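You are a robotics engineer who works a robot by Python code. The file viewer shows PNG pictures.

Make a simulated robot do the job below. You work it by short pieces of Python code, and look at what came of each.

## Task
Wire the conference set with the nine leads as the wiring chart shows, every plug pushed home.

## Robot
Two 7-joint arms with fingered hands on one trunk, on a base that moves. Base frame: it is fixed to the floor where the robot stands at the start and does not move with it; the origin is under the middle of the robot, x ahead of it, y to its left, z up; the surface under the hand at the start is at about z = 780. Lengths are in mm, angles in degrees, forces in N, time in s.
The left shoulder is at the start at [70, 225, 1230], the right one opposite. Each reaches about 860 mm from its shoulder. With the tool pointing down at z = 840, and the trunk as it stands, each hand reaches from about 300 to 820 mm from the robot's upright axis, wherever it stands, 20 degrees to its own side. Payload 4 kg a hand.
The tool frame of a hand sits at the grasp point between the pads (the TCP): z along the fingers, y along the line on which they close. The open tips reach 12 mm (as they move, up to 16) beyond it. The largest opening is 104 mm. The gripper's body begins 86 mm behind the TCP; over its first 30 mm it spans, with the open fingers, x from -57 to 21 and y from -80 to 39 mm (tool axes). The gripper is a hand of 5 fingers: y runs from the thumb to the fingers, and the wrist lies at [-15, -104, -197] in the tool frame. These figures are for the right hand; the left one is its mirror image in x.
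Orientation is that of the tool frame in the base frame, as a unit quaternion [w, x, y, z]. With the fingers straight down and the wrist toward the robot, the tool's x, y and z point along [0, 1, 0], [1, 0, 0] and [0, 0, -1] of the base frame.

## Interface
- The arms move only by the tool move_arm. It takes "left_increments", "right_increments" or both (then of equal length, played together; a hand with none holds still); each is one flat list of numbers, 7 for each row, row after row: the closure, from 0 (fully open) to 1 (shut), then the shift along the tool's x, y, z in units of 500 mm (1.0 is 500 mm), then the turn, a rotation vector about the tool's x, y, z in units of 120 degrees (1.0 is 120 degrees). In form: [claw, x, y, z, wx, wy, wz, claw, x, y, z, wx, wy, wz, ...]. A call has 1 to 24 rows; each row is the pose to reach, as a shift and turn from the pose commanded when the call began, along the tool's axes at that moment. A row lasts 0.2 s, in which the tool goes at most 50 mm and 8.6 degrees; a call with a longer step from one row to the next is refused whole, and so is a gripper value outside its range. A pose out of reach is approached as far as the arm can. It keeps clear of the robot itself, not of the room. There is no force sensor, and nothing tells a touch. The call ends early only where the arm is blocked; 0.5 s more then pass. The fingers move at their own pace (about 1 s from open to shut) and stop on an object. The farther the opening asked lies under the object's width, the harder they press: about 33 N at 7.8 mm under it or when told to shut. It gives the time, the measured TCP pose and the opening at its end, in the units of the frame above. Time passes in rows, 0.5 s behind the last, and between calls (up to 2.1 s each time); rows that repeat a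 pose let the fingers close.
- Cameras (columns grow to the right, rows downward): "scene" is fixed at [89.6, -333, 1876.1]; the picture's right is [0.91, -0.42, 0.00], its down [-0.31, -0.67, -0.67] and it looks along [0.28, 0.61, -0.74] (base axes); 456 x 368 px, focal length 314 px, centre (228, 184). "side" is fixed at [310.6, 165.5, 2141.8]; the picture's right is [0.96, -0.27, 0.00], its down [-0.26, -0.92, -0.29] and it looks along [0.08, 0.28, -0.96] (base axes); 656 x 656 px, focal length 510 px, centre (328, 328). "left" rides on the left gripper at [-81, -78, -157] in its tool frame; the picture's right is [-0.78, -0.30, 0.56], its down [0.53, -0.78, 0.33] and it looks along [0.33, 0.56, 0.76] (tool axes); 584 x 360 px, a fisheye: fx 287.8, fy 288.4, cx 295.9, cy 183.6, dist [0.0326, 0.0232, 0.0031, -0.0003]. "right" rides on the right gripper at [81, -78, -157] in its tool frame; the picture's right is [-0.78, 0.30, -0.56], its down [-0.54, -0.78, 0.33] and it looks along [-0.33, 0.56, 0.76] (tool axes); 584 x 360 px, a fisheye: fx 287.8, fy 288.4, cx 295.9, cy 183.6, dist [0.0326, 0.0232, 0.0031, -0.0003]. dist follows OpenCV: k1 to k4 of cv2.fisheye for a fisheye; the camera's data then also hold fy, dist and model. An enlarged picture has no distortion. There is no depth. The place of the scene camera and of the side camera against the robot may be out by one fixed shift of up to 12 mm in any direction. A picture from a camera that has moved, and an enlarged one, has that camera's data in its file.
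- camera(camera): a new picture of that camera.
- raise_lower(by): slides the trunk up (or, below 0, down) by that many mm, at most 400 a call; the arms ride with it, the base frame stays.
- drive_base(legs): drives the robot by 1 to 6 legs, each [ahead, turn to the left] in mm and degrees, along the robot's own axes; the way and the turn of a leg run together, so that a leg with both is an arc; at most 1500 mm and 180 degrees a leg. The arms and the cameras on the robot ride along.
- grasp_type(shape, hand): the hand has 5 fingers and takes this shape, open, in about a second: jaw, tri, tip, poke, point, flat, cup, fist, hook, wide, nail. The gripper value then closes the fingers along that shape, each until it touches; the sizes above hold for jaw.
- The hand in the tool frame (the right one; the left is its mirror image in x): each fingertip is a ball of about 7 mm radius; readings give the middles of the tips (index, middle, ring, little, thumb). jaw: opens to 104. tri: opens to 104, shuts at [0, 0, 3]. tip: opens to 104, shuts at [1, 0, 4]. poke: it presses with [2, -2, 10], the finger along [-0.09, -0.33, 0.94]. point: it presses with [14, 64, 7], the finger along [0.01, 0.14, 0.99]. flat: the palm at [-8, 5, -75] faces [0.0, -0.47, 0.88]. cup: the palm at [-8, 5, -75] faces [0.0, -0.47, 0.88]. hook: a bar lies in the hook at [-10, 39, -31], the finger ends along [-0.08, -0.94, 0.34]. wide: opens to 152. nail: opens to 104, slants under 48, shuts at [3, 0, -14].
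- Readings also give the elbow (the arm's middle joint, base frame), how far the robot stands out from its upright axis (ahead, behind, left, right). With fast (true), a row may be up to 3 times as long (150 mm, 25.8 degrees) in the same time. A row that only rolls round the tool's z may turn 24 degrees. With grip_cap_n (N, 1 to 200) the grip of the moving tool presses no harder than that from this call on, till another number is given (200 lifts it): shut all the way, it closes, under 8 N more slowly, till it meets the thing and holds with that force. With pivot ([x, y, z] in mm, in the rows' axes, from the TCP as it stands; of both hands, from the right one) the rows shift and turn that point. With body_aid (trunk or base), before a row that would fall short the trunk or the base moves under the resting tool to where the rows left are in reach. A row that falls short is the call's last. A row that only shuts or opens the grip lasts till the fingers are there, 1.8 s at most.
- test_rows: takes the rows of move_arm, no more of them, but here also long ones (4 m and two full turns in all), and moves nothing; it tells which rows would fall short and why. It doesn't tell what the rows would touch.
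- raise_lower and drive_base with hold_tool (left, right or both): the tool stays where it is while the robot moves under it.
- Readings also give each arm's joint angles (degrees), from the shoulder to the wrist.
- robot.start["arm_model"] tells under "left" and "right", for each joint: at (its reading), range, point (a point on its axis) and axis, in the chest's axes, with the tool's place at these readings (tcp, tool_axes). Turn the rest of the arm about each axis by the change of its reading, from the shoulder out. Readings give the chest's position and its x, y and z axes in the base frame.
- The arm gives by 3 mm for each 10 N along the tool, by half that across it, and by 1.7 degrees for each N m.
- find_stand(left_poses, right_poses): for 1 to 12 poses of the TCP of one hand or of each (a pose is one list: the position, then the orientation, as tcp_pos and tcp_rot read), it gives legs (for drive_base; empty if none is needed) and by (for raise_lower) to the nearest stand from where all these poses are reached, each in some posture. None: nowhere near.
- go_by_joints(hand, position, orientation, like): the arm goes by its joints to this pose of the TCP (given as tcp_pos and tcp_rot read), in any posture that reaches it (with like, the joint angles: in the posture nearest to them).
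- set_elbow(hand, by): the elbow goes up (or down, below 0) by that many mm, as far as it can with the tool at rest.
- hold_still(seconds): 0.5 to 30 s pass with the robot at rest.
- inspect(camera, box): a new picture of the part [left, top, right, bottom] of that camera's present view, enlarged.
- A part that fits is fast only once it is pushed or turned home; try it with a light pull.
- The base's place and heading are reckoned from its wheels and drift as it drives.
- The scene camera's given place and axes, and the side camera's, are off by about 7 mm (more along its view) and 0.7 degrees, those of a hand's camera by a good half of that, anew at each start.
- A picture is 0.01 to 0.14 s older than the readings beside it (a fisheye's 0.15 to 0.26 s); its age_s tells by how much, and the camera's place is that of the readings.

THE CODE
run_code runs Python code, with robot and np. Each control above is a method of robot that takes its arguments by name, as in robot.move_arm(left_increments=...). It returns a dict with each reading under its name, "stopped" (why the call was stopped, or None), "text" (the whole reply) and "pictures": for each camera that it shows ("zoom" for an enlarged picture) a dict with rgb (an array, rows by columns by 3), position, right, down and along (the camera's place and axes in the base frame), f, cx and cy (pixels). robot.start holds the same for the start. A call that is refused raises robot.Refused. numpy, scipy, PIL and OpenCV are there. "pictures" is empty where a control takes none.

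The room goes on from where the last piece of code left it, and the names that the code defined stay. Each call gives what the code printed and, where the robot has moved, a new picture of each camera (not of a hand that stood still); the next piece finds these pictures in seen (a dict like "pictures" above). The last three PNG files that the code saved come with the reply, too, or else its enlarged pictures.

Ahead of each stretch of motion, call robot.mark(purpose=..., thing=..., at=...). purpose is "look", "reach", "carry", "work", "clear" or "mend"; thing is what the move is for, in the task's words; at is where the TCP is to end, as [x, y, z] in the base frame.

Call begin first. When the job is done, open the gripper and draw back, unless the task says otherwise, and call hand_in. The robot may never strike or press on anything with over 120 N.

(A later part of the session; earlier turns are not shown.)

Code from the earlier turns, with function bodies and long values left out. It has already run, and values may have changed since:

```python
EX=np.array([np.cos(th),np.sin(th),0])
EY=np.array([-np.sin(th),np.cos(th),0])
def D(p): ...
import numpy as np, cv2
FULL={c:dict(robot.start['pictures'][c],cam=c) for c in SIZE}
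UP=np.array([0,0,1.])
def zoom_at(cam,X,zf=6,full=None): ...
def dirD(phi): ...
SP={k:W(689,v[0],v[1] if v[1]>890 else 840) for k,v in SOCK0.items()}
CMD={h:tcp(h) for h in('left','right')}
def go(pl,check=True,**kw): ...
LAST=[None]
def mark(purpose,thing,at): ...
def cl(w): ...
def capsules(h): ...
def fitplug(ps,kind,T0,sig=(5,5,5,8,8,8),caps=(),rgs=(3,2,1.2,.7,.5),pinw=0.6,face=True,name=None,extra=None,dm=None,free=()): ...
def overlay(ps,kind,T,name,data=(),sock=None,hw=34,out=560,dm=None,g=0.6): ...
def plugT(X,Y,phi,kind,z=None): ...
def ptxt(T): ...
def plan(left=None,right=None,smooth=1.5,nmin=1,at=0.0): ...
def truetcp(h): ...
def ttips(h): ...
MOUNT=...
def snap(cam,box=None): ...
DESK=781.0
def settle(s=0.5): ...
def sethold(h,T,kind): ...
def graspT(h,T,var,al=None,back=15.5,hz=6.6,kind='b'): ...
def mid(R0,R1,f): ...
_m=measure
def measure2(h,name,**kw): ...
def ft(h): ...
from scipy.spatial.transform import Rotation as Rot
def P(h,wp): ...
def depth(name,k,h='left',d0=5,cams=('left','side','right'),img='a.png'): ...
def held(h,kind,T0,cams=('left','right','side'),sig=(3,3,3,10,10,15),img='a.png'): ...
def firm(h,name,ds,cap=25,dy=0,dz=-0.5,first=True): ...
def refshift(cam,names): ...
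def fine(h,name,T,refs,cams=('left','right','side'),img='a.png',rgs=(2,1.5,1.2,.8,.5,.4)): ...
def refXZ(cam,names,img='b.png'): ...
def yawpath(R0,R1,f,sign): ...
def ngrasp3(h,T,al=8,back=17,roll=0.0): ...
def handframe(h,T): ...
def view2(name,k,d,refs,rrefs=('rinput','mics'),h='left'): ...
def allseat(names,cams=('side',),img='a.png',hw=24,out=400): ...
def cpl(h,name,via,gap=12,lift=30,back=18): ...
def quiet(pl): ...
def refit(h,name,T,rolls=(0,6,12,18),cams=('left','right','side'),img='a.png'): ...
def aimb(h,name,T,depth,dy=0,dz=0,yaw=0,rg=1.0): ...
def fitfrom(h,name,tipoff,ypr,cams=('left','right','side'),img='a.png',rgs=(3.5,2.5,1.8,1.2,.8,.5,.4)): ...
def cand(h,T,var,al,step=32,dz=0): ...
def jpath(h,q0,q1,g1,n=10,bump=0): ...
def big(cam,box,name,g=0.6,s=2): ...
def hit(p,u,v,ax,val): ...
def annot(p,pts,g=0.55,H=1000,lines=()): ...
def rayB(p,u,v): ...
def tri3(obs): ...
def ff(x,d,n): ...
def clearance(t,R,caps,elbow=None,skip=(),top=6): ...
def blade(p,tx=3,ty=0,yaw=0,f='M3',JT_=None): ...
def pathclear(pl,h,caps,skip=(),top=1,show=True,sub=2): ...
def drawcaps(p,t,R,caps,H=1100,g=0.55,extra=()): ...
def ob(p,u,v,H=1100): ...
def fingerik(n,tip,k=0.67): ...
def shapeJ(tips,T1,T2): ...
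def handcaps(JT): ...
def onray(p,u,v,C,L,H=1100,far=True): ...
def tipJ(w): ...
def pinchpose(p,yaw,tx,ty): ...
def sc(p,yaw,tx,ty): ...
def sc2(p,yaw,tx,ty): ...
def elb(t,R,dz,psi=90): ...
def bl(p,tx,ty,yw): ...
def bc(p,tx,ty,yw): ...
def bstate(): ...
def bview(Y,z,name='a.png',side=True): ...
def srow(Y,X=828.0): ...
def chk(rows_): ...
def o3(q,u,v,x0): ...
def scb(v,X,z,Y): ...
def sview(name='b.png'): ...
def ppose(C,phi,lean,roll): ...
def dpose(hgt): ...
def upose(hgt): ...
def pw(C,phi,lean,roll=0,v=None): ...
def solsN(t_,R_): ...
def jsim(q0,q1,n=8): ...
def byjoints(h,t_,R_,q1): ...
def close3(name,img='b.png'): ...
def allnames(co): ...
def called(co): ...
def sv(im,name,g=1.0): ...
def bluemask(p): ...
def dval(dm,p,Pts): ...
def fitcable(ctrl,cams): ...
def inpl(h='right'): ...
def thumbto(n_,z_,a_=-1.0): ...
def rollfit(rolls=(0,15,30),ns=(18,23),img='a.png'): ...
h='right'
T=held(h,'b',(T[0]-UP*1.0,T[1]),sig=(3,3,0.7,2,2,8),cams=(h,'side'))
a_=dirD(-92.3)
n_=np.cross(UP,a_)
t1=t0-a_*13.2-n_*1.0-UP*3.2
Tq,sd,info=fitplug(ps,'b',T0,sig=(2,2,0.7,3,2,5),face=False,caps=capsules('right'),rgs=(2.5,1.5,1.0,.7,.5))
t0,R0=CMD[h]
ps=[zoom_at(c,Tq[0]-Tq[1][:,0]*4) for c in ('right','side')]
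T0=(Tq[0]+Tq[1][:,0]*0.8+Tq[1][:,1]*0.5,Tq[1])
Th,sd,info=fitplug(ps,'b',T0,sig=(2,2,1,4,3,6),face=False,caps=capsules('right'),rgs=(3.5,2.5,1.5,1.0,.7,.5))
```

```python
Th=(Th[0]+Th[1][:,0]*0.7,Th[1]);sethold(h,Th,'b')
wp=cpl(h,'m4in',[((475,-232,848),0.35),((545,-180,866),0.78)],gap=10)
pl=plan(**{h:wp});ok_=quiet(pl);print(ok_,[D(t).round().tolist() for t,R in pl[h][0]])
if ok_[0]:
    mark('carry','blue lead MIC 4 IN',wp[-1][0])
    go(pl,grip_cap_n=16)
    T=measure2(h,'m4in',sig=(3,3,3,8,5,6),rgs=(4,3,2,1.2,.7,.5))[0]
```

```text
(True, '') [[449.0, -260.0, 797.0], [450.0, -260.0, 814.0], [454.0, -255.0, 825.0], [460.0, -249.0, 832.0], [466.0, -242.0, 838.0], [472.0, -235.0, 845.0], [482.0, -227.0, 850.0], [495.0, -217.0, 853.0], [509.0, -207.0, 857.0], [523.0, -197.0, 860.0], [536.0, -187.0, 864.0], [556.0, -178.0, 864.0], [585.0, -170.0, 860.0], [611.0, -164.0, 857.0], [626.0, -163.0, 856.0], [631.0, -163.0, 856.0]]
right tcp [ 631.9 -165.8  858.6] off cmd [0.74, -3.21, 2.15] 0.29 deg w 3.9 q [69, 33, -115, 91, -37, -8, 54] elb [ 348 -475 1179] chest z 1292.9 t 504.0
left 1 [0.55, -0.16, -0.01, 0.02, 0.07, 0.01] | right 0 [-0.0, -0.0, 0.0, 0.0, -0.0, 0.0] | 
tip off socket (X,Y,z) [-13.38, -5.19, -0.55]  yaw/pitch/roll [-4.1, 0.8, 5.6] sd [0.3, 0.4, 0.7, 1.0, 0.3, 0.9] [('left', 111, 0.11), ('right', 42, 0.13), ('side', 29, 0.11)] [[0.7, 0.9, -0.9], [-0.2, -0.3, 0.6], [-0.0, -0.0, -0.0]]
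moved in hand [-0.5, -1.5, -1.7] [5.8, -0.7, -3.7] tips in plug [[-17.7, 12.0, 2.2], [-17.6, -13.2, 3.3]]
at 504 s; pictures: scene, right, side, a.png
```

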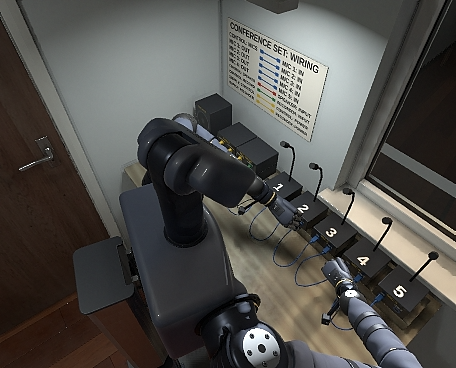

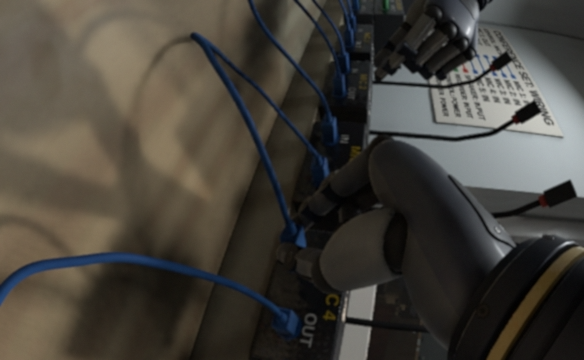

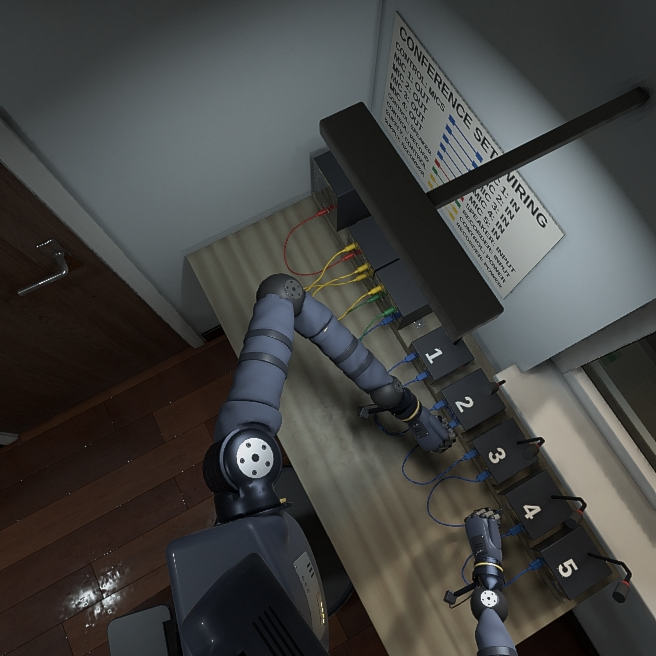

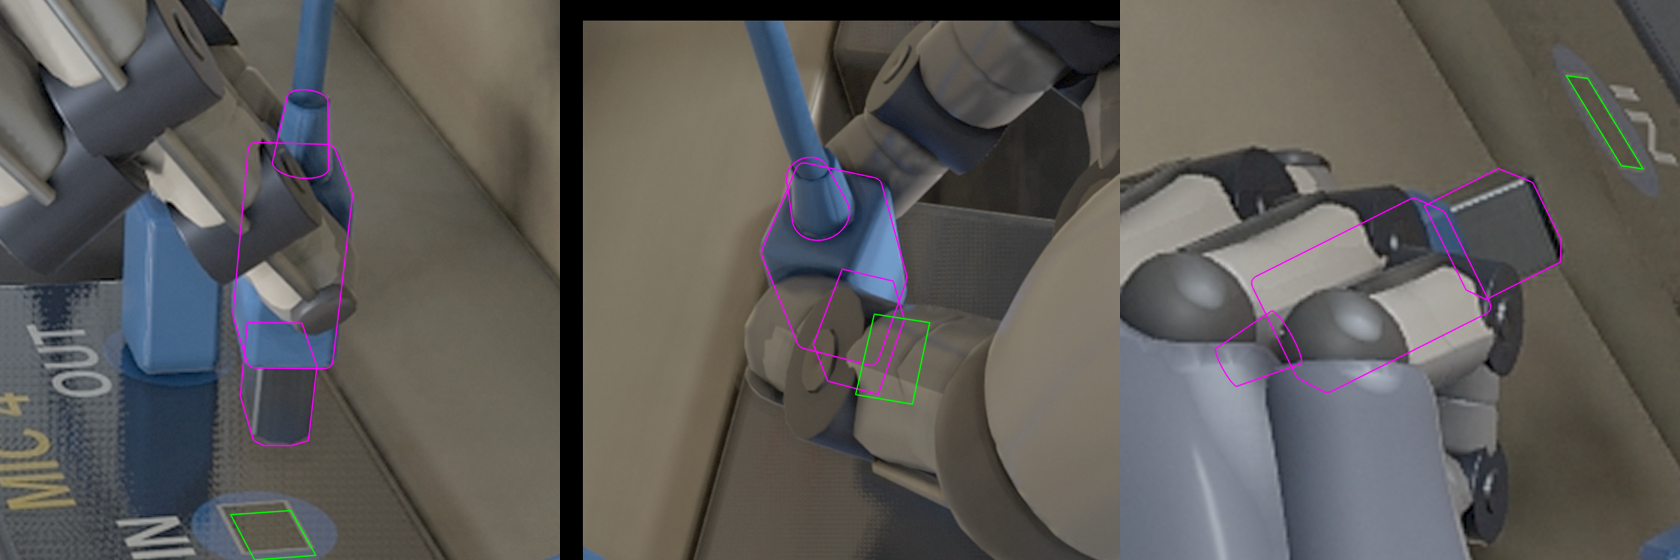

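```python
t1,R1=aimb(h,'m4in',T,-5.5,dy=-0.5,dz=0.6,yaw=-0.7,rg=0.6)
t0,R0=CMD[h]
wp=[((t0+t1)/2,mid(R0,R1,.5),1.0),(t1,R1,1.0)]
mark('carry','blue lead MIC 4 IN',t1)
go(P(h,wp),grip_cap_n=16)
T=measure2(h,'m4in',sig=(3,3,3,8,5,5))[0]
Ta=_m(h,'m4in',cams=('left','side'),T0=T,sig=(3,3,3,5,5,5),rgs=(1.5,1.2,.7,.5),store=False,img='b.png')[0]
```

```text
right tcp [ 640.7 -160.6  857.5] off cmd [1.89, -0.97, -0.43] 0.29 deg w 4.7 q [73, 30, -119, 89, -35, -5, 54] elb [ 366 -468 1199] chest z 1293.1 t 505.2
left 0 [0.0, -0.0, -0.0, 0.0, 0.0, 0.0] | right 0 [-0.0, -0.0, 0.0, 0.0, -0.0, 0.0] | 
tip off socket (X,Y,z) [-4.46, 1.39, -0.43]  yaw/pitch/roll [0.4, -1.1, 5.6] sd [0.3, 0.4, 0.7, 1.3, 0.4, 0.9] [('left', 78, 0.1), ('right', 47, 0.08), ('side', 29, 0.06)] [[0.9, 0.2, 0.6], [-0.7, -0.3, -0.3], [-0.0, 0.0, -0.0]]
moved in hand [-0.4, -0.1, 1.1] [3.0, 0.6, 0.6] tips in plug [[-17.2, 12.3, 0.3], [-17.2, -12.6, 4.0]]
left 0 [0.0, -0.0, -0.0, 0.0, 0.0, 0.0] | 
tip off socket (X,Y,z) [-4.7, 1.25, 0.73]  yaw/pitch/roll [-1.3, -0.5, -1.0] sd [0.4, 0.6, 1.0, 1.1, 0.4, 1.4] [('left', 102, 0.04), ('side', 28, 0.06)] [[0.7, 0.5, 0.2], [-0.0, -0.0, -0.0]]
moved in hand [-0.3, 0.3, 1.0] [-6.6, -0.6, -1.6] tips in plug [[-17.3, 11.5, 0.8], [-16.6, -13.7, 1.6]]
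at 506 s; pictures: scene, right, side, a.png, b.png
```

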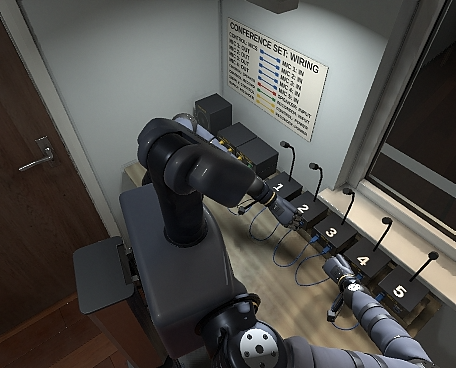

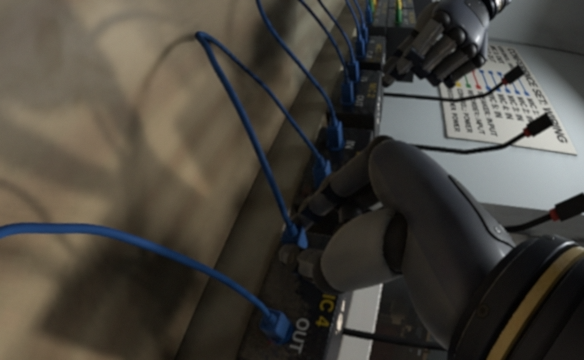

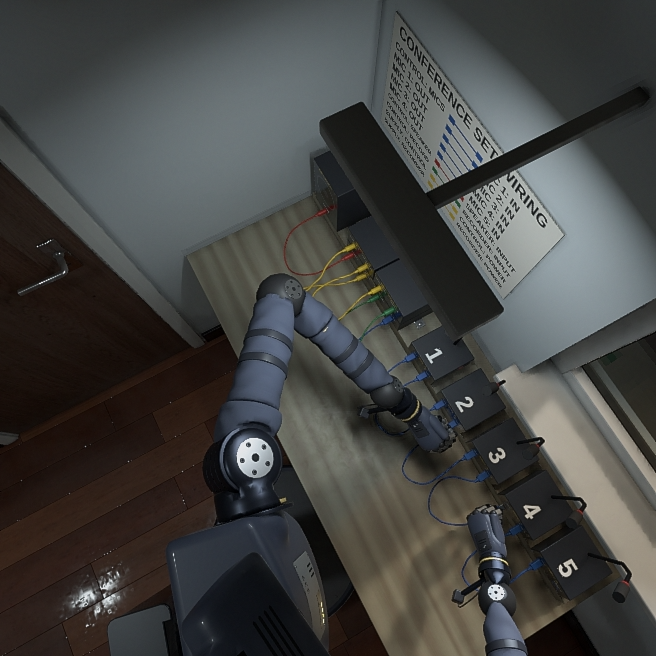

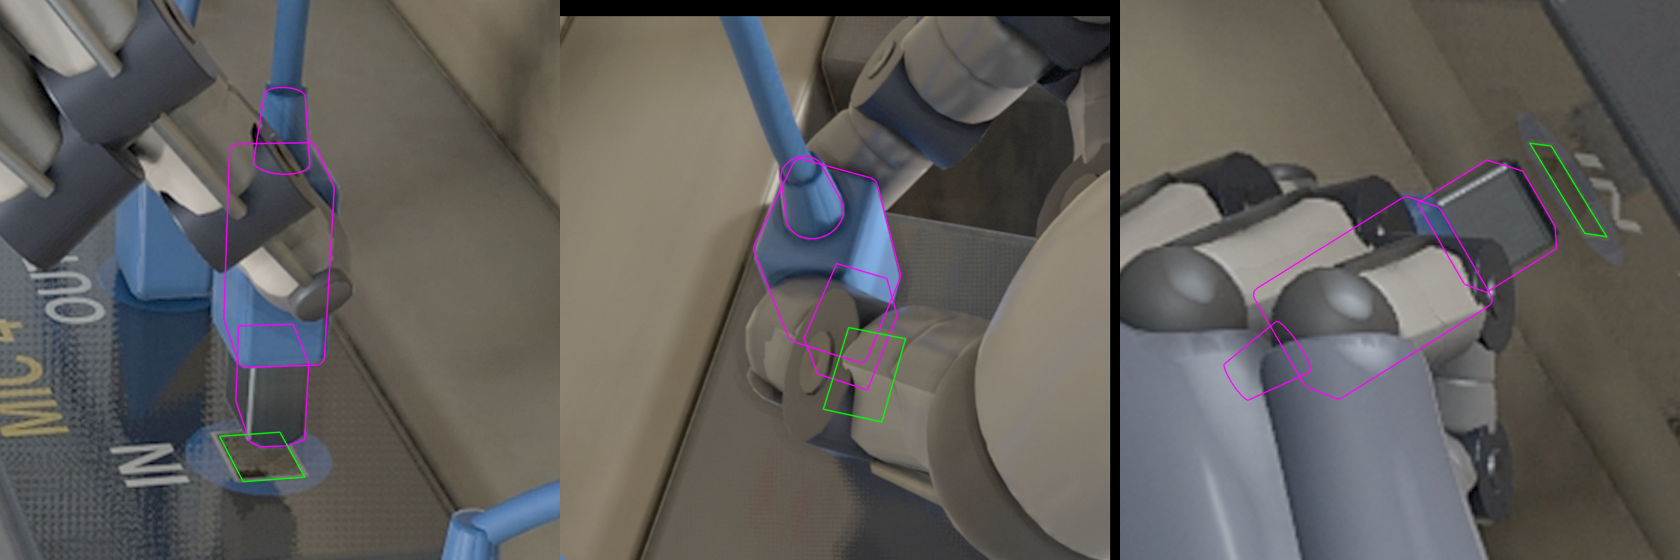

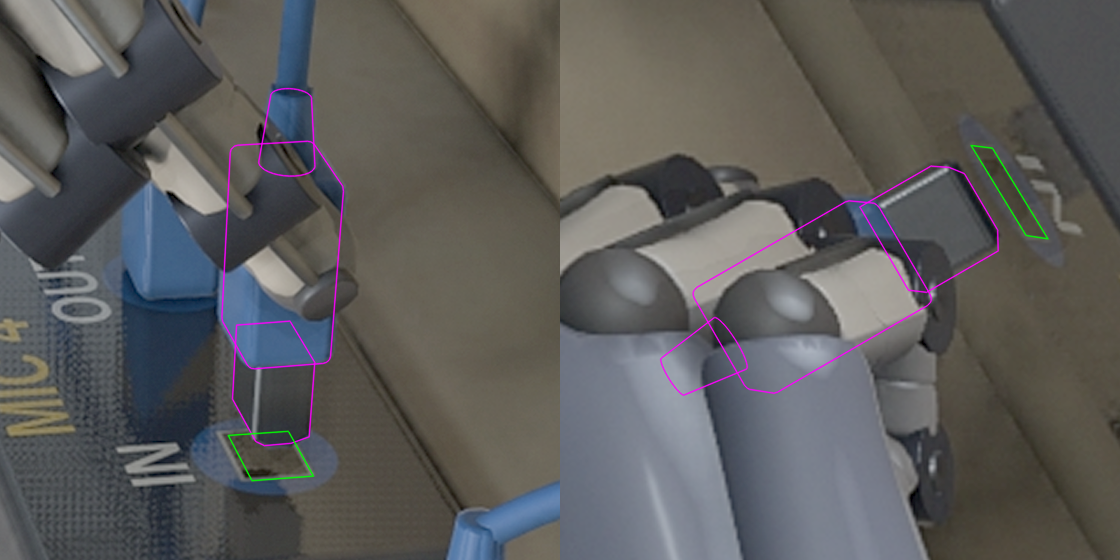

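```python
t0,R0=CMD[h]
t1=t0+EX*1.6-EY*1.0+UP*0.1;R1=R0
mark('work','blue lead MIC 4 IN',t1+EX*10)
go(P(h,[(t1+EX*d,R1,1.0) for d in (0,3.5,7,10)]),grip_cap_n=16)
Tp=depth('m4in','b',h=h,d0=8.5)
```

```text
right tcp [ 650.  -162.4  859.2] off cmd [-0.48, -1.75, 1.17] 0.13 deg w 6.6 q [73, 29, -118, 87, -35, -3, 54] elb [ 368 -463 1198] chest z 1294.3 t 507.0
shoulder off [-8.1  0.8  1. ] [ 1.6  1.2 -1.3] sd 0.4026399235455705 [('left', 80, 0.11), ('right', 45, 0.09)]
tips [array([-17.5,  11.2,   1.3]), array([-17.1, -13.4,   3.8])]
at 507 s; pictures: scene, right, side, a.png
```

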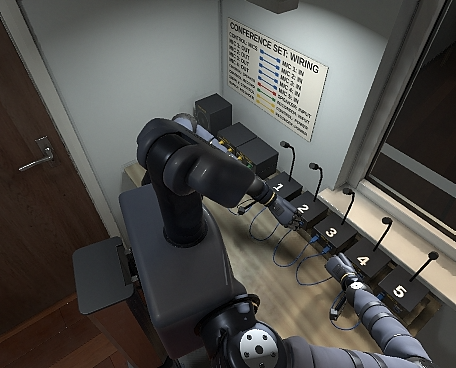

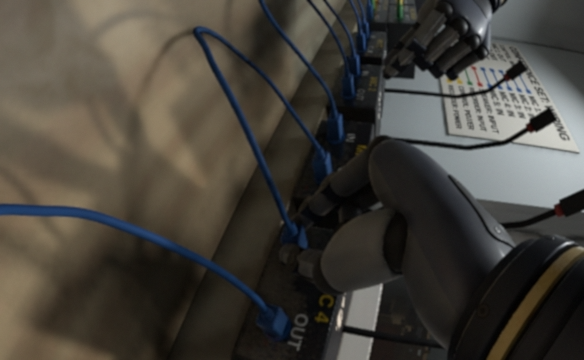

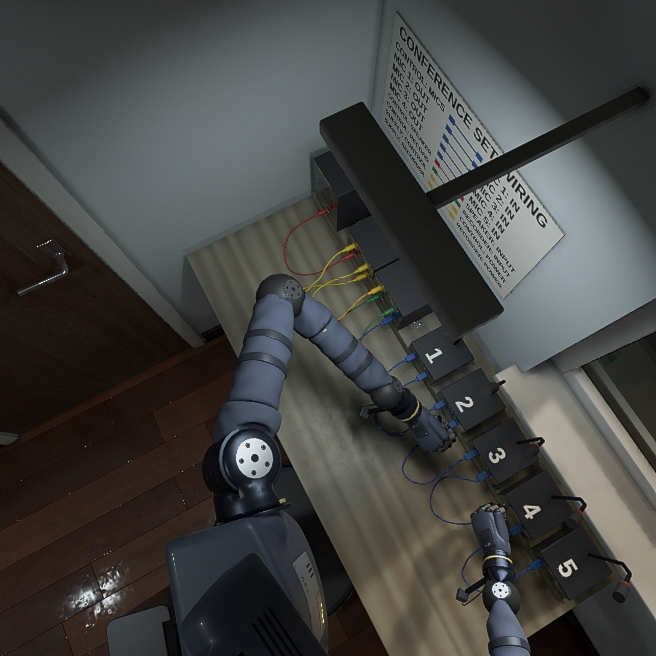

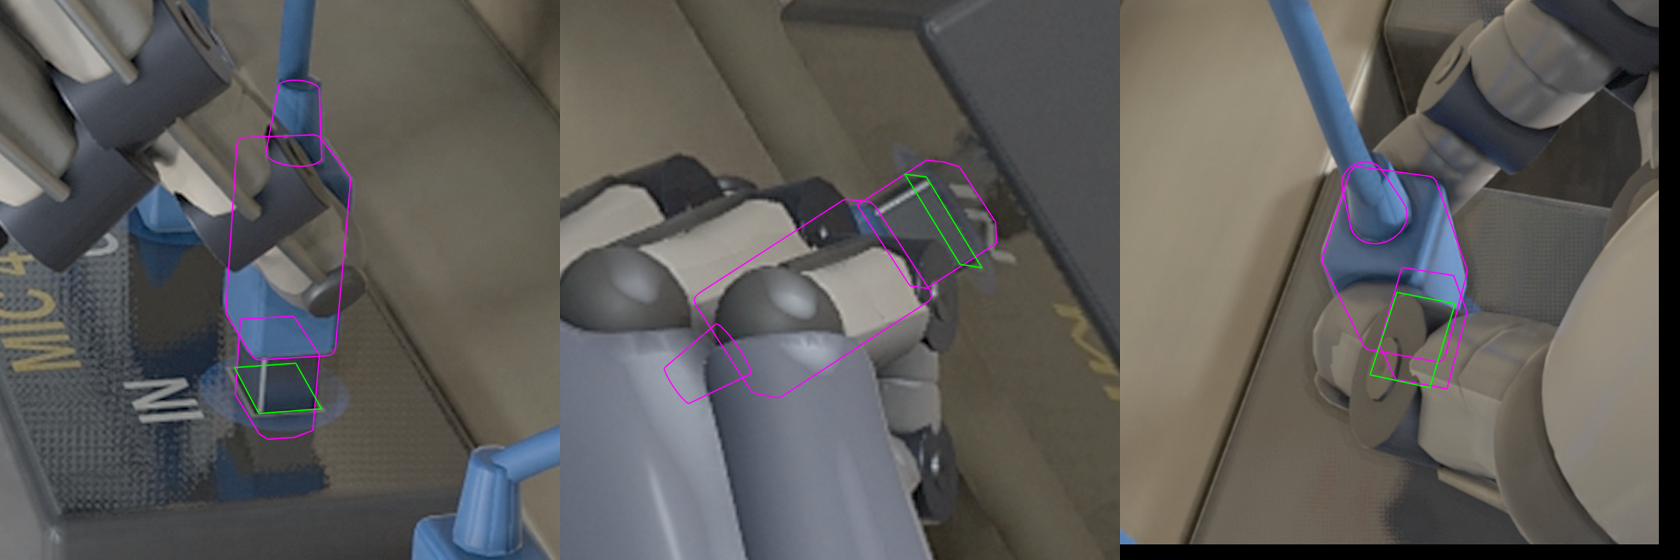

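```python
firm(h,'m4in',[4,8.5,13,17,19.5],cap=200,dy=0,dz=-0.3)
Tp=depth('m4in','b',h=h,d0=0.5)
close3('m4in')
```

```text
right tcp [ 657.7 -161.9  857.6] off cmd [-12.28, -1.23, -0.13] 0.70 deg w 6.0 q [72, 28, -117, 83, -34, 0, 54] elb [ 372 -454 1195] chest z 1294.9 t 508.7
(array([ 1.2, 11.6,  4.6]), array([  2.3, -11.3,   2. ]), 23.1, 6.0)
shoulder off [-2.8  0.9  0.4] [-2.3  3.5  2.2] sd 0.49362614642740876 [('left', 27, 0.03), ('right', 42, 0.07)]
tips [array([-16.2,  10.9,   0.9]), array([-16.7, -12.1,   2.7])]
at 509 s; pictures: scene, right, left, side, a.png, b.png
```

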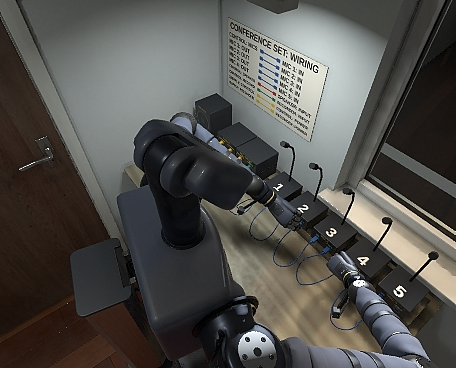

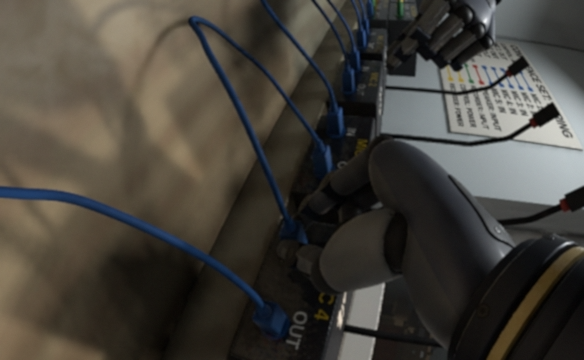

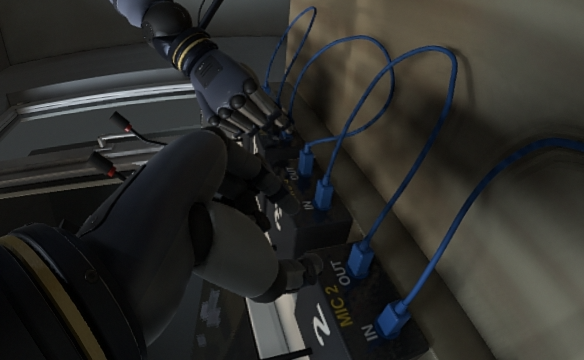

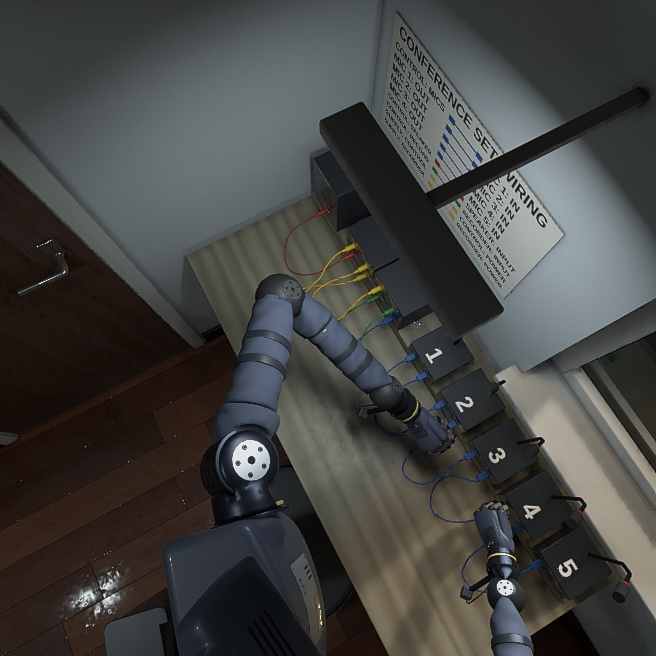

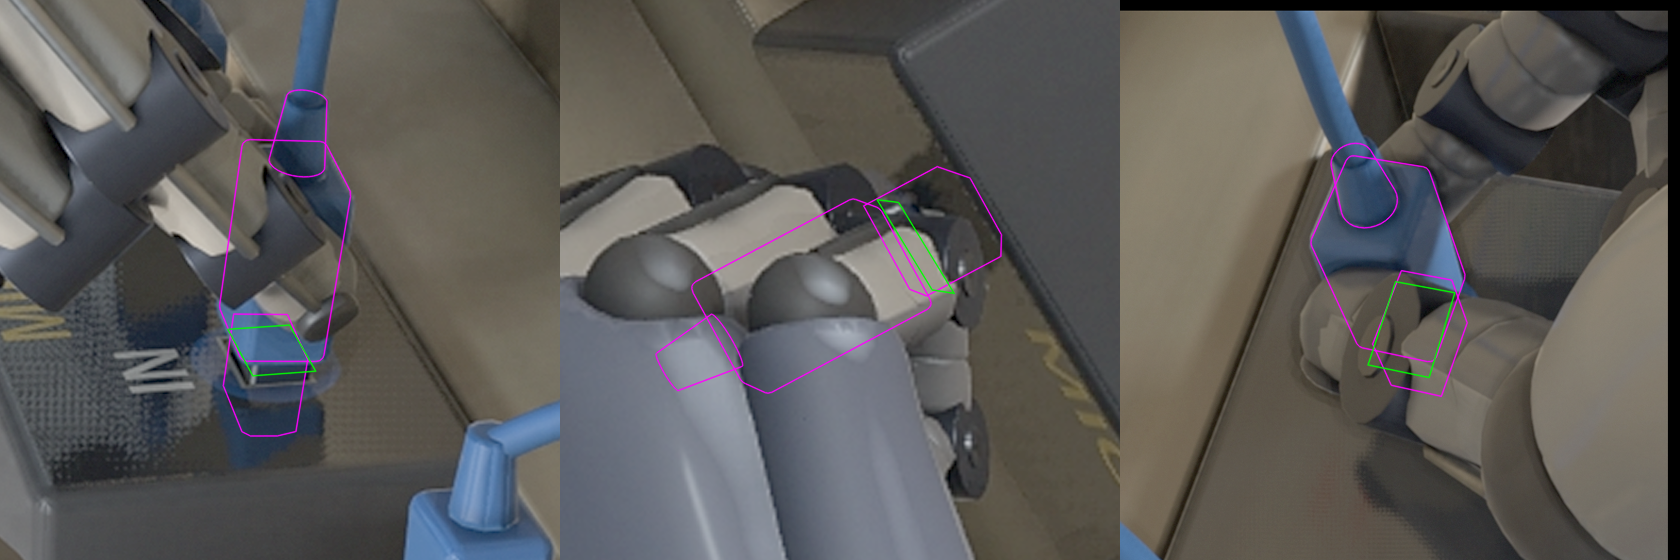

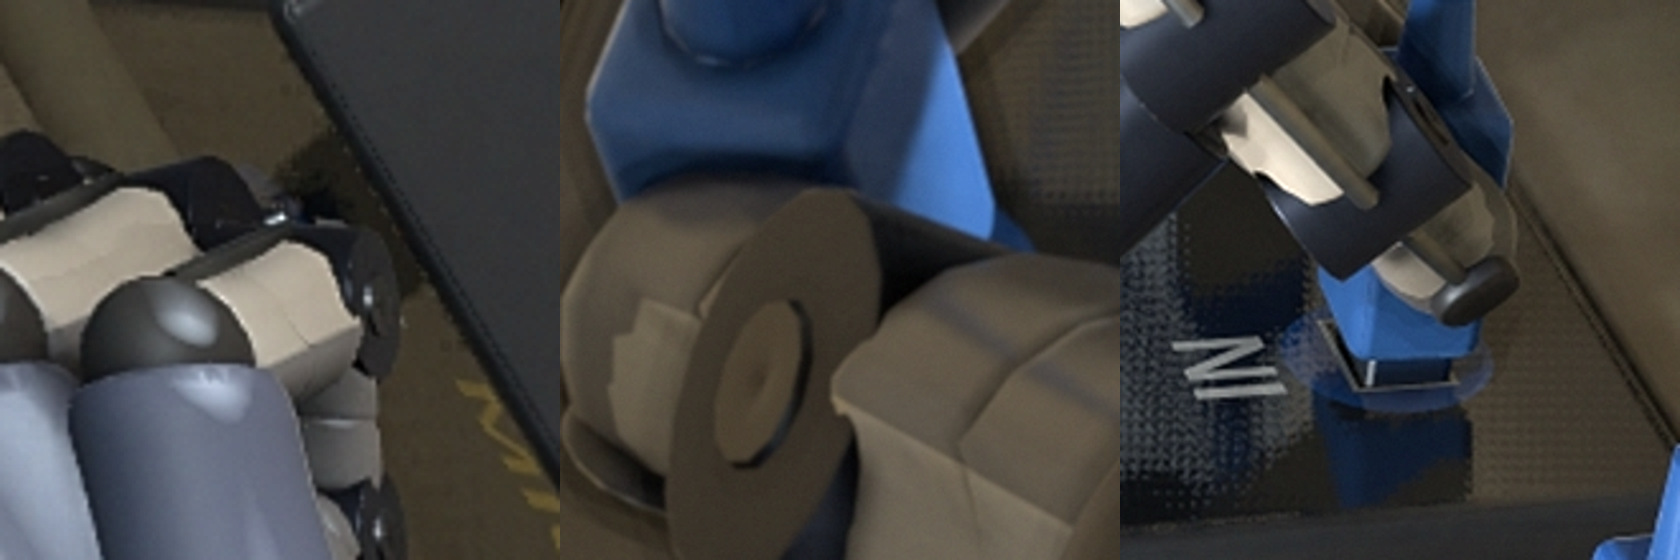

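```python
firm(h,'m4in',[1.0,2.5,3.5],cap=200,dy=-0.7,dz=1.5,first=False)
Tp=depth('m4in','b',h=h,d0=1.0)
close3('m4in')
```

```text
right tcp [ 660.2 -163.4  859.6] off cmd [-13.24, -2.03, 0.37] 1.02 deg w 6.0 q [73, 28, -117, 83, -34, 0, 54] elb [ 373 -455 1197] chest z 1294.9 t 509.6
(array([ 1.2, 11.6,  4.6]), array([ 5.5, -9.7,  1.9]), 21.9, 6.0)
shoulder off [-2.6  0.4  0.4] [-1.9  1.7  1.8] sd 0.42299895488372696 [('left', 39, 0.04), ('right', 37, 0.09)]
tips [array([-13.8,  10.1,   2.4]), array([-17.1, -11.6,   2. ])]
at 510 s; pictures: scene, side, a.png, b.png
```

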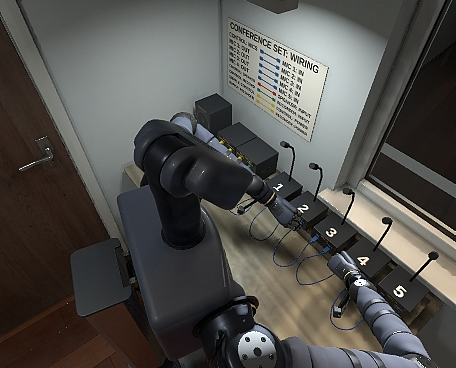

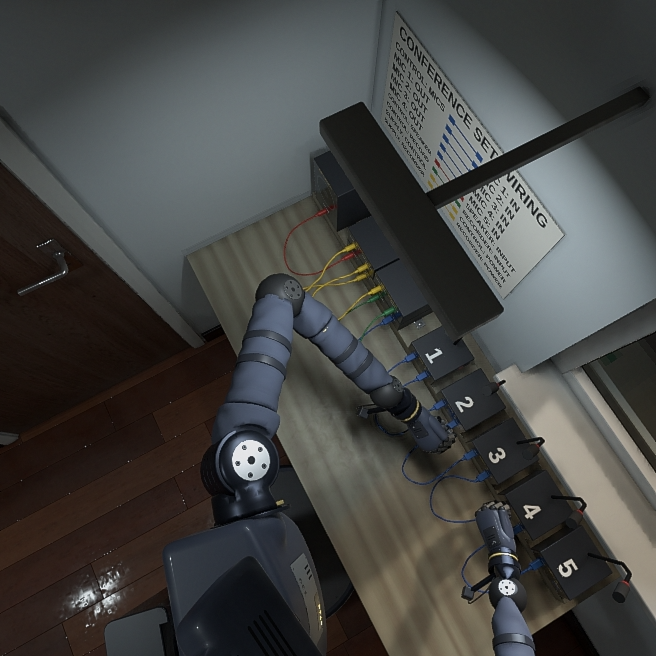

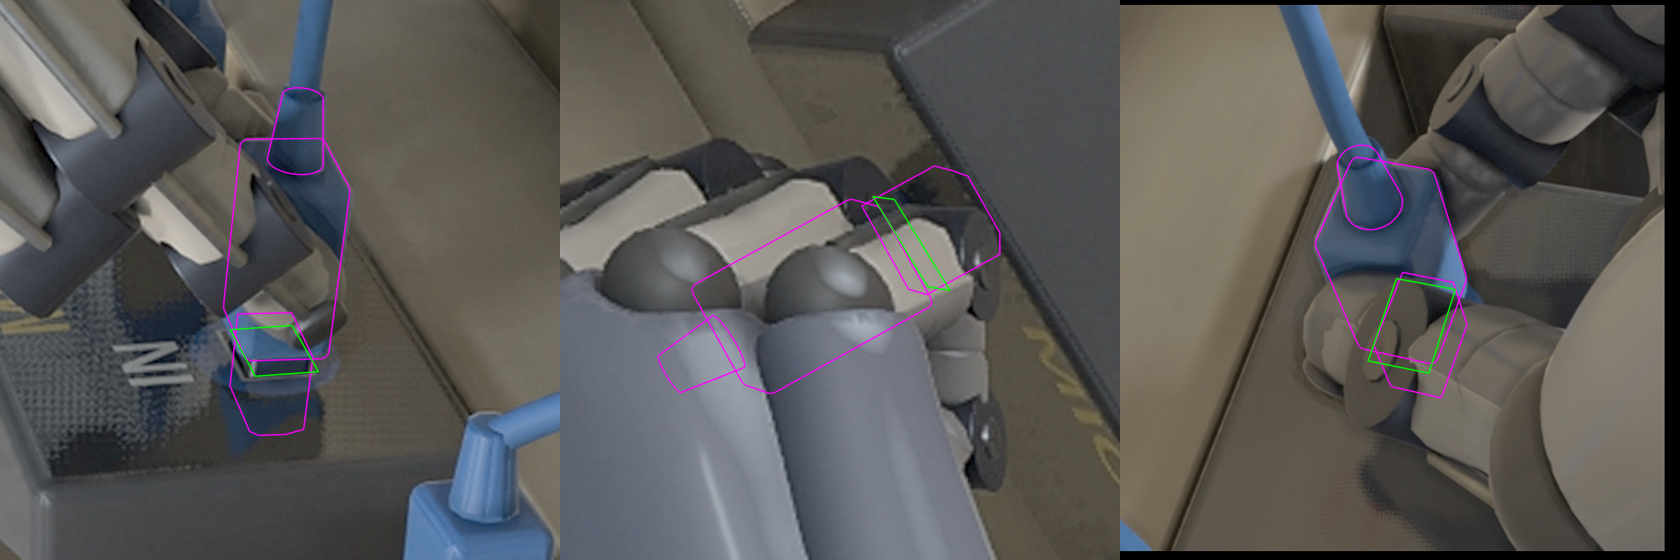

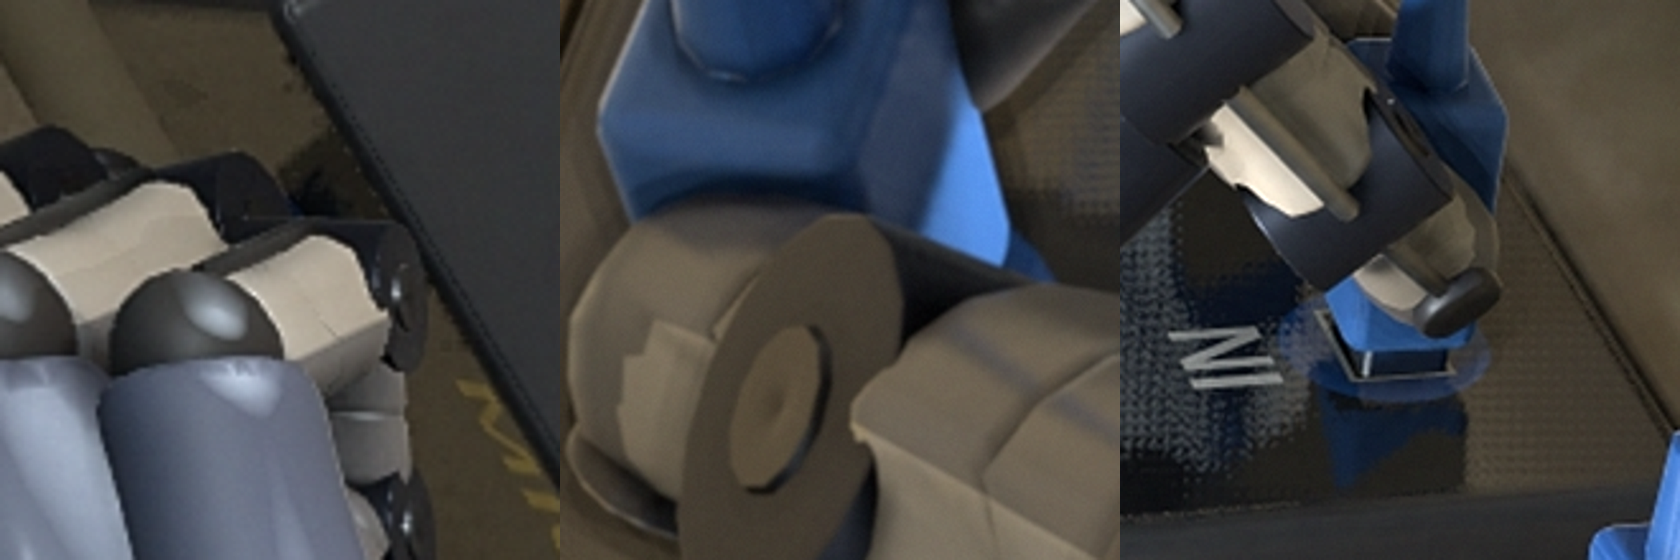

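```python
t0,R0=CMD[h]
mark('work','blue lead MIC 4 IN',t0-EY*3)
go(P(h,[(t0-EY*1.2-EX*0.5,R0,1.0),(t0-EY*2.4-EX*0.5,R0,1.0),(t0-EY*3.2-EX*0.5,R0,1.0)]),grip_cap_n=200)
print(ft(h),D(truetcp('left')[0]-CMD['left'][0]).round(1))
Tp=depth('m4in','b',h=h,d0=1.5)
close3('m4in')
```

```text
right tcp [ 660.4 -163.6  860.3] off cmd [-12.59, 0.93, 1.07] 1.10 deg w 6.0 q [72, 28, -116, 83, -34, 1, 54] elb [ 371 -456 1195] chest z 1294.8 t 510.5
(array([ 0.5, 12.8,  4.1]), array([ 4.8, -9. ,  2.1]), 22.3, 6.0) [-3.3 -0.4  1.3]
shoulder off [-2.9  0.8  0.3] [-3.2  0.9  1.8] sd 0.40791349163023427 [('left', 43, 0.03), ('right', 40, 0.08)]
tips [array([-13.5,  10.4,   3.8]), array([-15.7, -11.7,   2.8])]
at 511 s; pictures: scene, side, a.png, b.png
```

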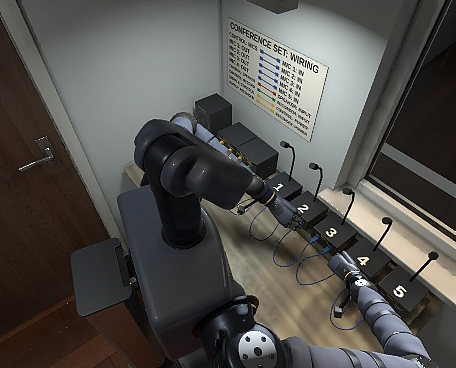

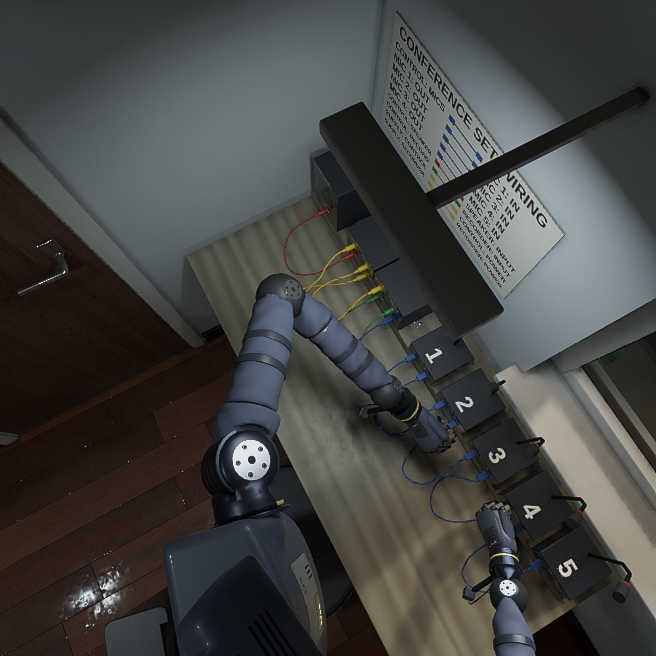

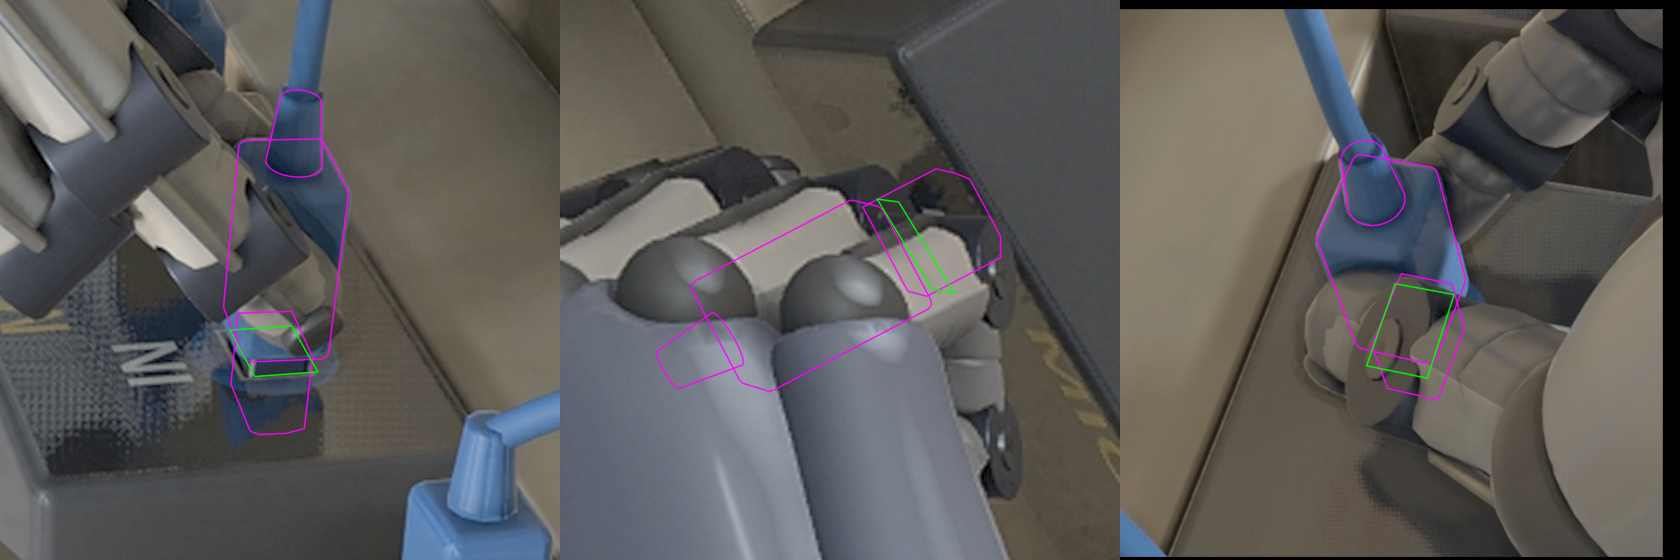

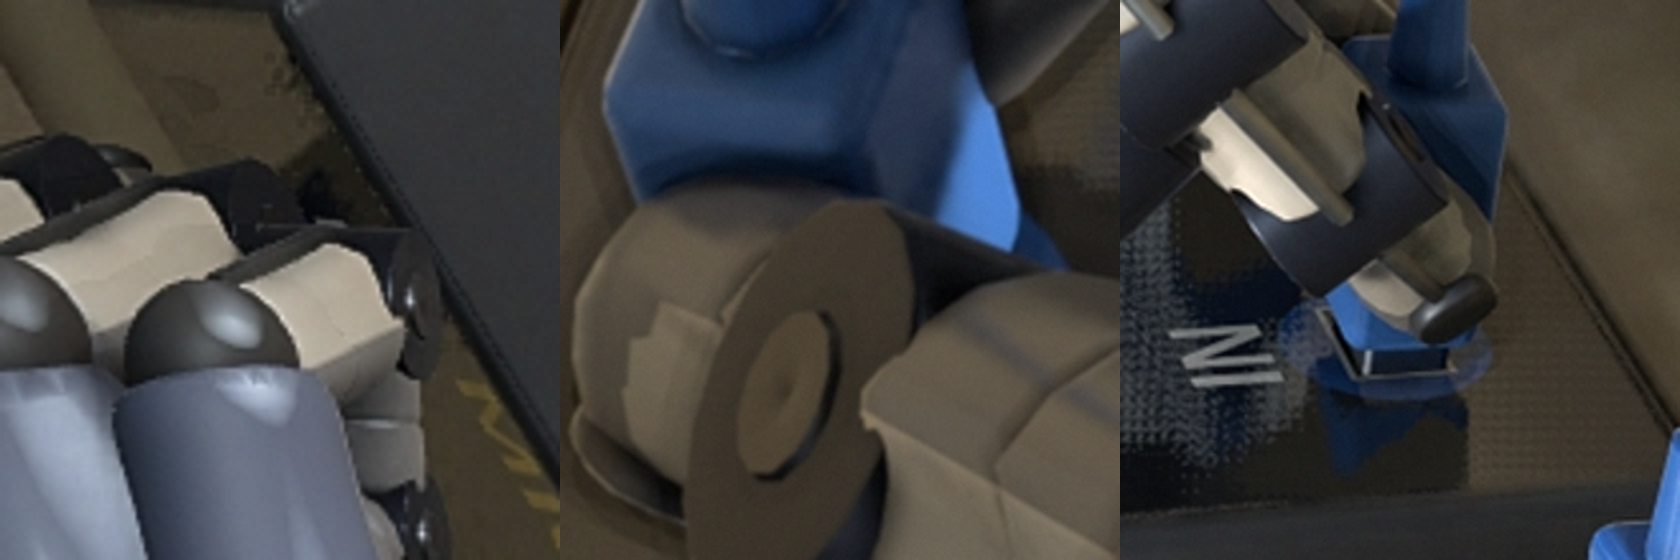

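```python
t0,R0=CMD[h]
Tn=(SP['m4in']-EX*3.0,np.array([EX,EY,UP]).T)
gB=graspT(h,plugT(600,0,0,'b',DESK+5.85),'L',al=58,back=15.5,hz=6.6);RB=gB[1]
tipc=SP['m4in']-EX*(3.0+25.7+9.0)+UP*0.0
tB=tipc-RB@np.array([0,-0.3,3.3])+np.array(-EX*1.3+EY*1.2-UP*0.5)
u1=t0-EX*13+EY*1.3-UP*1.0
wp=[(t0-EX*7+EY*0.8-UP*0.5,R0,1.0),(u1,R0,1.0),(u1,R0,cl(22)),(u1+(tB-u1)*0.35,mid(R0,RB,.33),cl(22)),(u1+(tB-u1)*0.75,mid(R0,RB,.7),cl(22)),(tB,RB,cl(22))]
print(D(u1),D(tB),np.degrees(Rot.from_matrix(RB@R0.T).as_rotvec()).round(1),'cam',D(tB+RB@np.array([81,-78,-157])).round(),quiet(P(h,wp)))
```

```text
[ 660.  -163.3  858.2] [ 636.9 -161.   854.4] [  4.6 -13.9   0.1] cam [ 464. -247.  867.] (True, '')
at 511 s; pictures: scene, side
```

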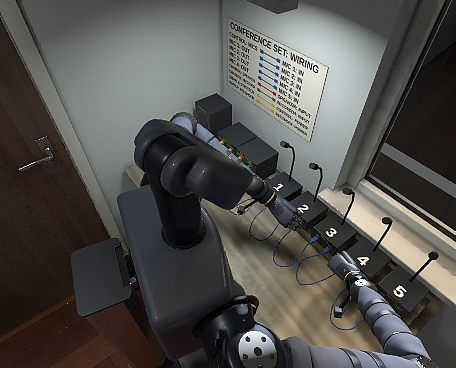

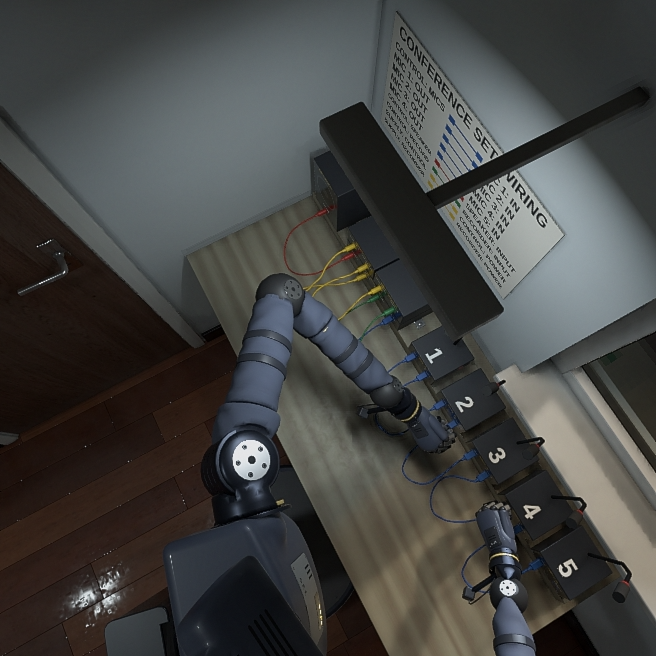

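```python
mark('mend','blue lead MIC 4 IN (re-grip behind the body)',tB)
go(P(h,wp),grip_cap_n=14)
settle()
for c in ('side','right','left'): FULL[c]=snap(c)
Tp=depth('m4in','b',h=h,d0=3.0)
print([D(x-SP['m4in']).round(1) for x in ttips(h)],ft(h))
close3('m4in')
```

```text
right tcp [ 637.8 -162.8  856.1] off cmd [0.95, -1.79, 1.7] 0.23 deg w 23.0 q [50, 36, -94, 90, -53, -6, 43] elb [ 296 -478 1115] chest z 1294.6 t 512.8
shoulder off [-2.9  1.   2.2] [-2.9  4.7  0.1] sd 0.34413347491631086 [('left', 52, 0.22), ('side', 68, 0.12), ('right', 41, 0.09)]
tips [array([-36.1,  16. ,   2.2]), array([-31.9, -21.4,   1.1])]
[array([-38.2,  18.8,   1.5]), array([-35.8, -18.8,   0.7])] (array([ 0.4, 18.8,  3.4]), array([ -0.3, -18.9,   3.9]), 37.7, 23.0)
at 513 s; pictures: scene, right, side, a.png, b.png
```

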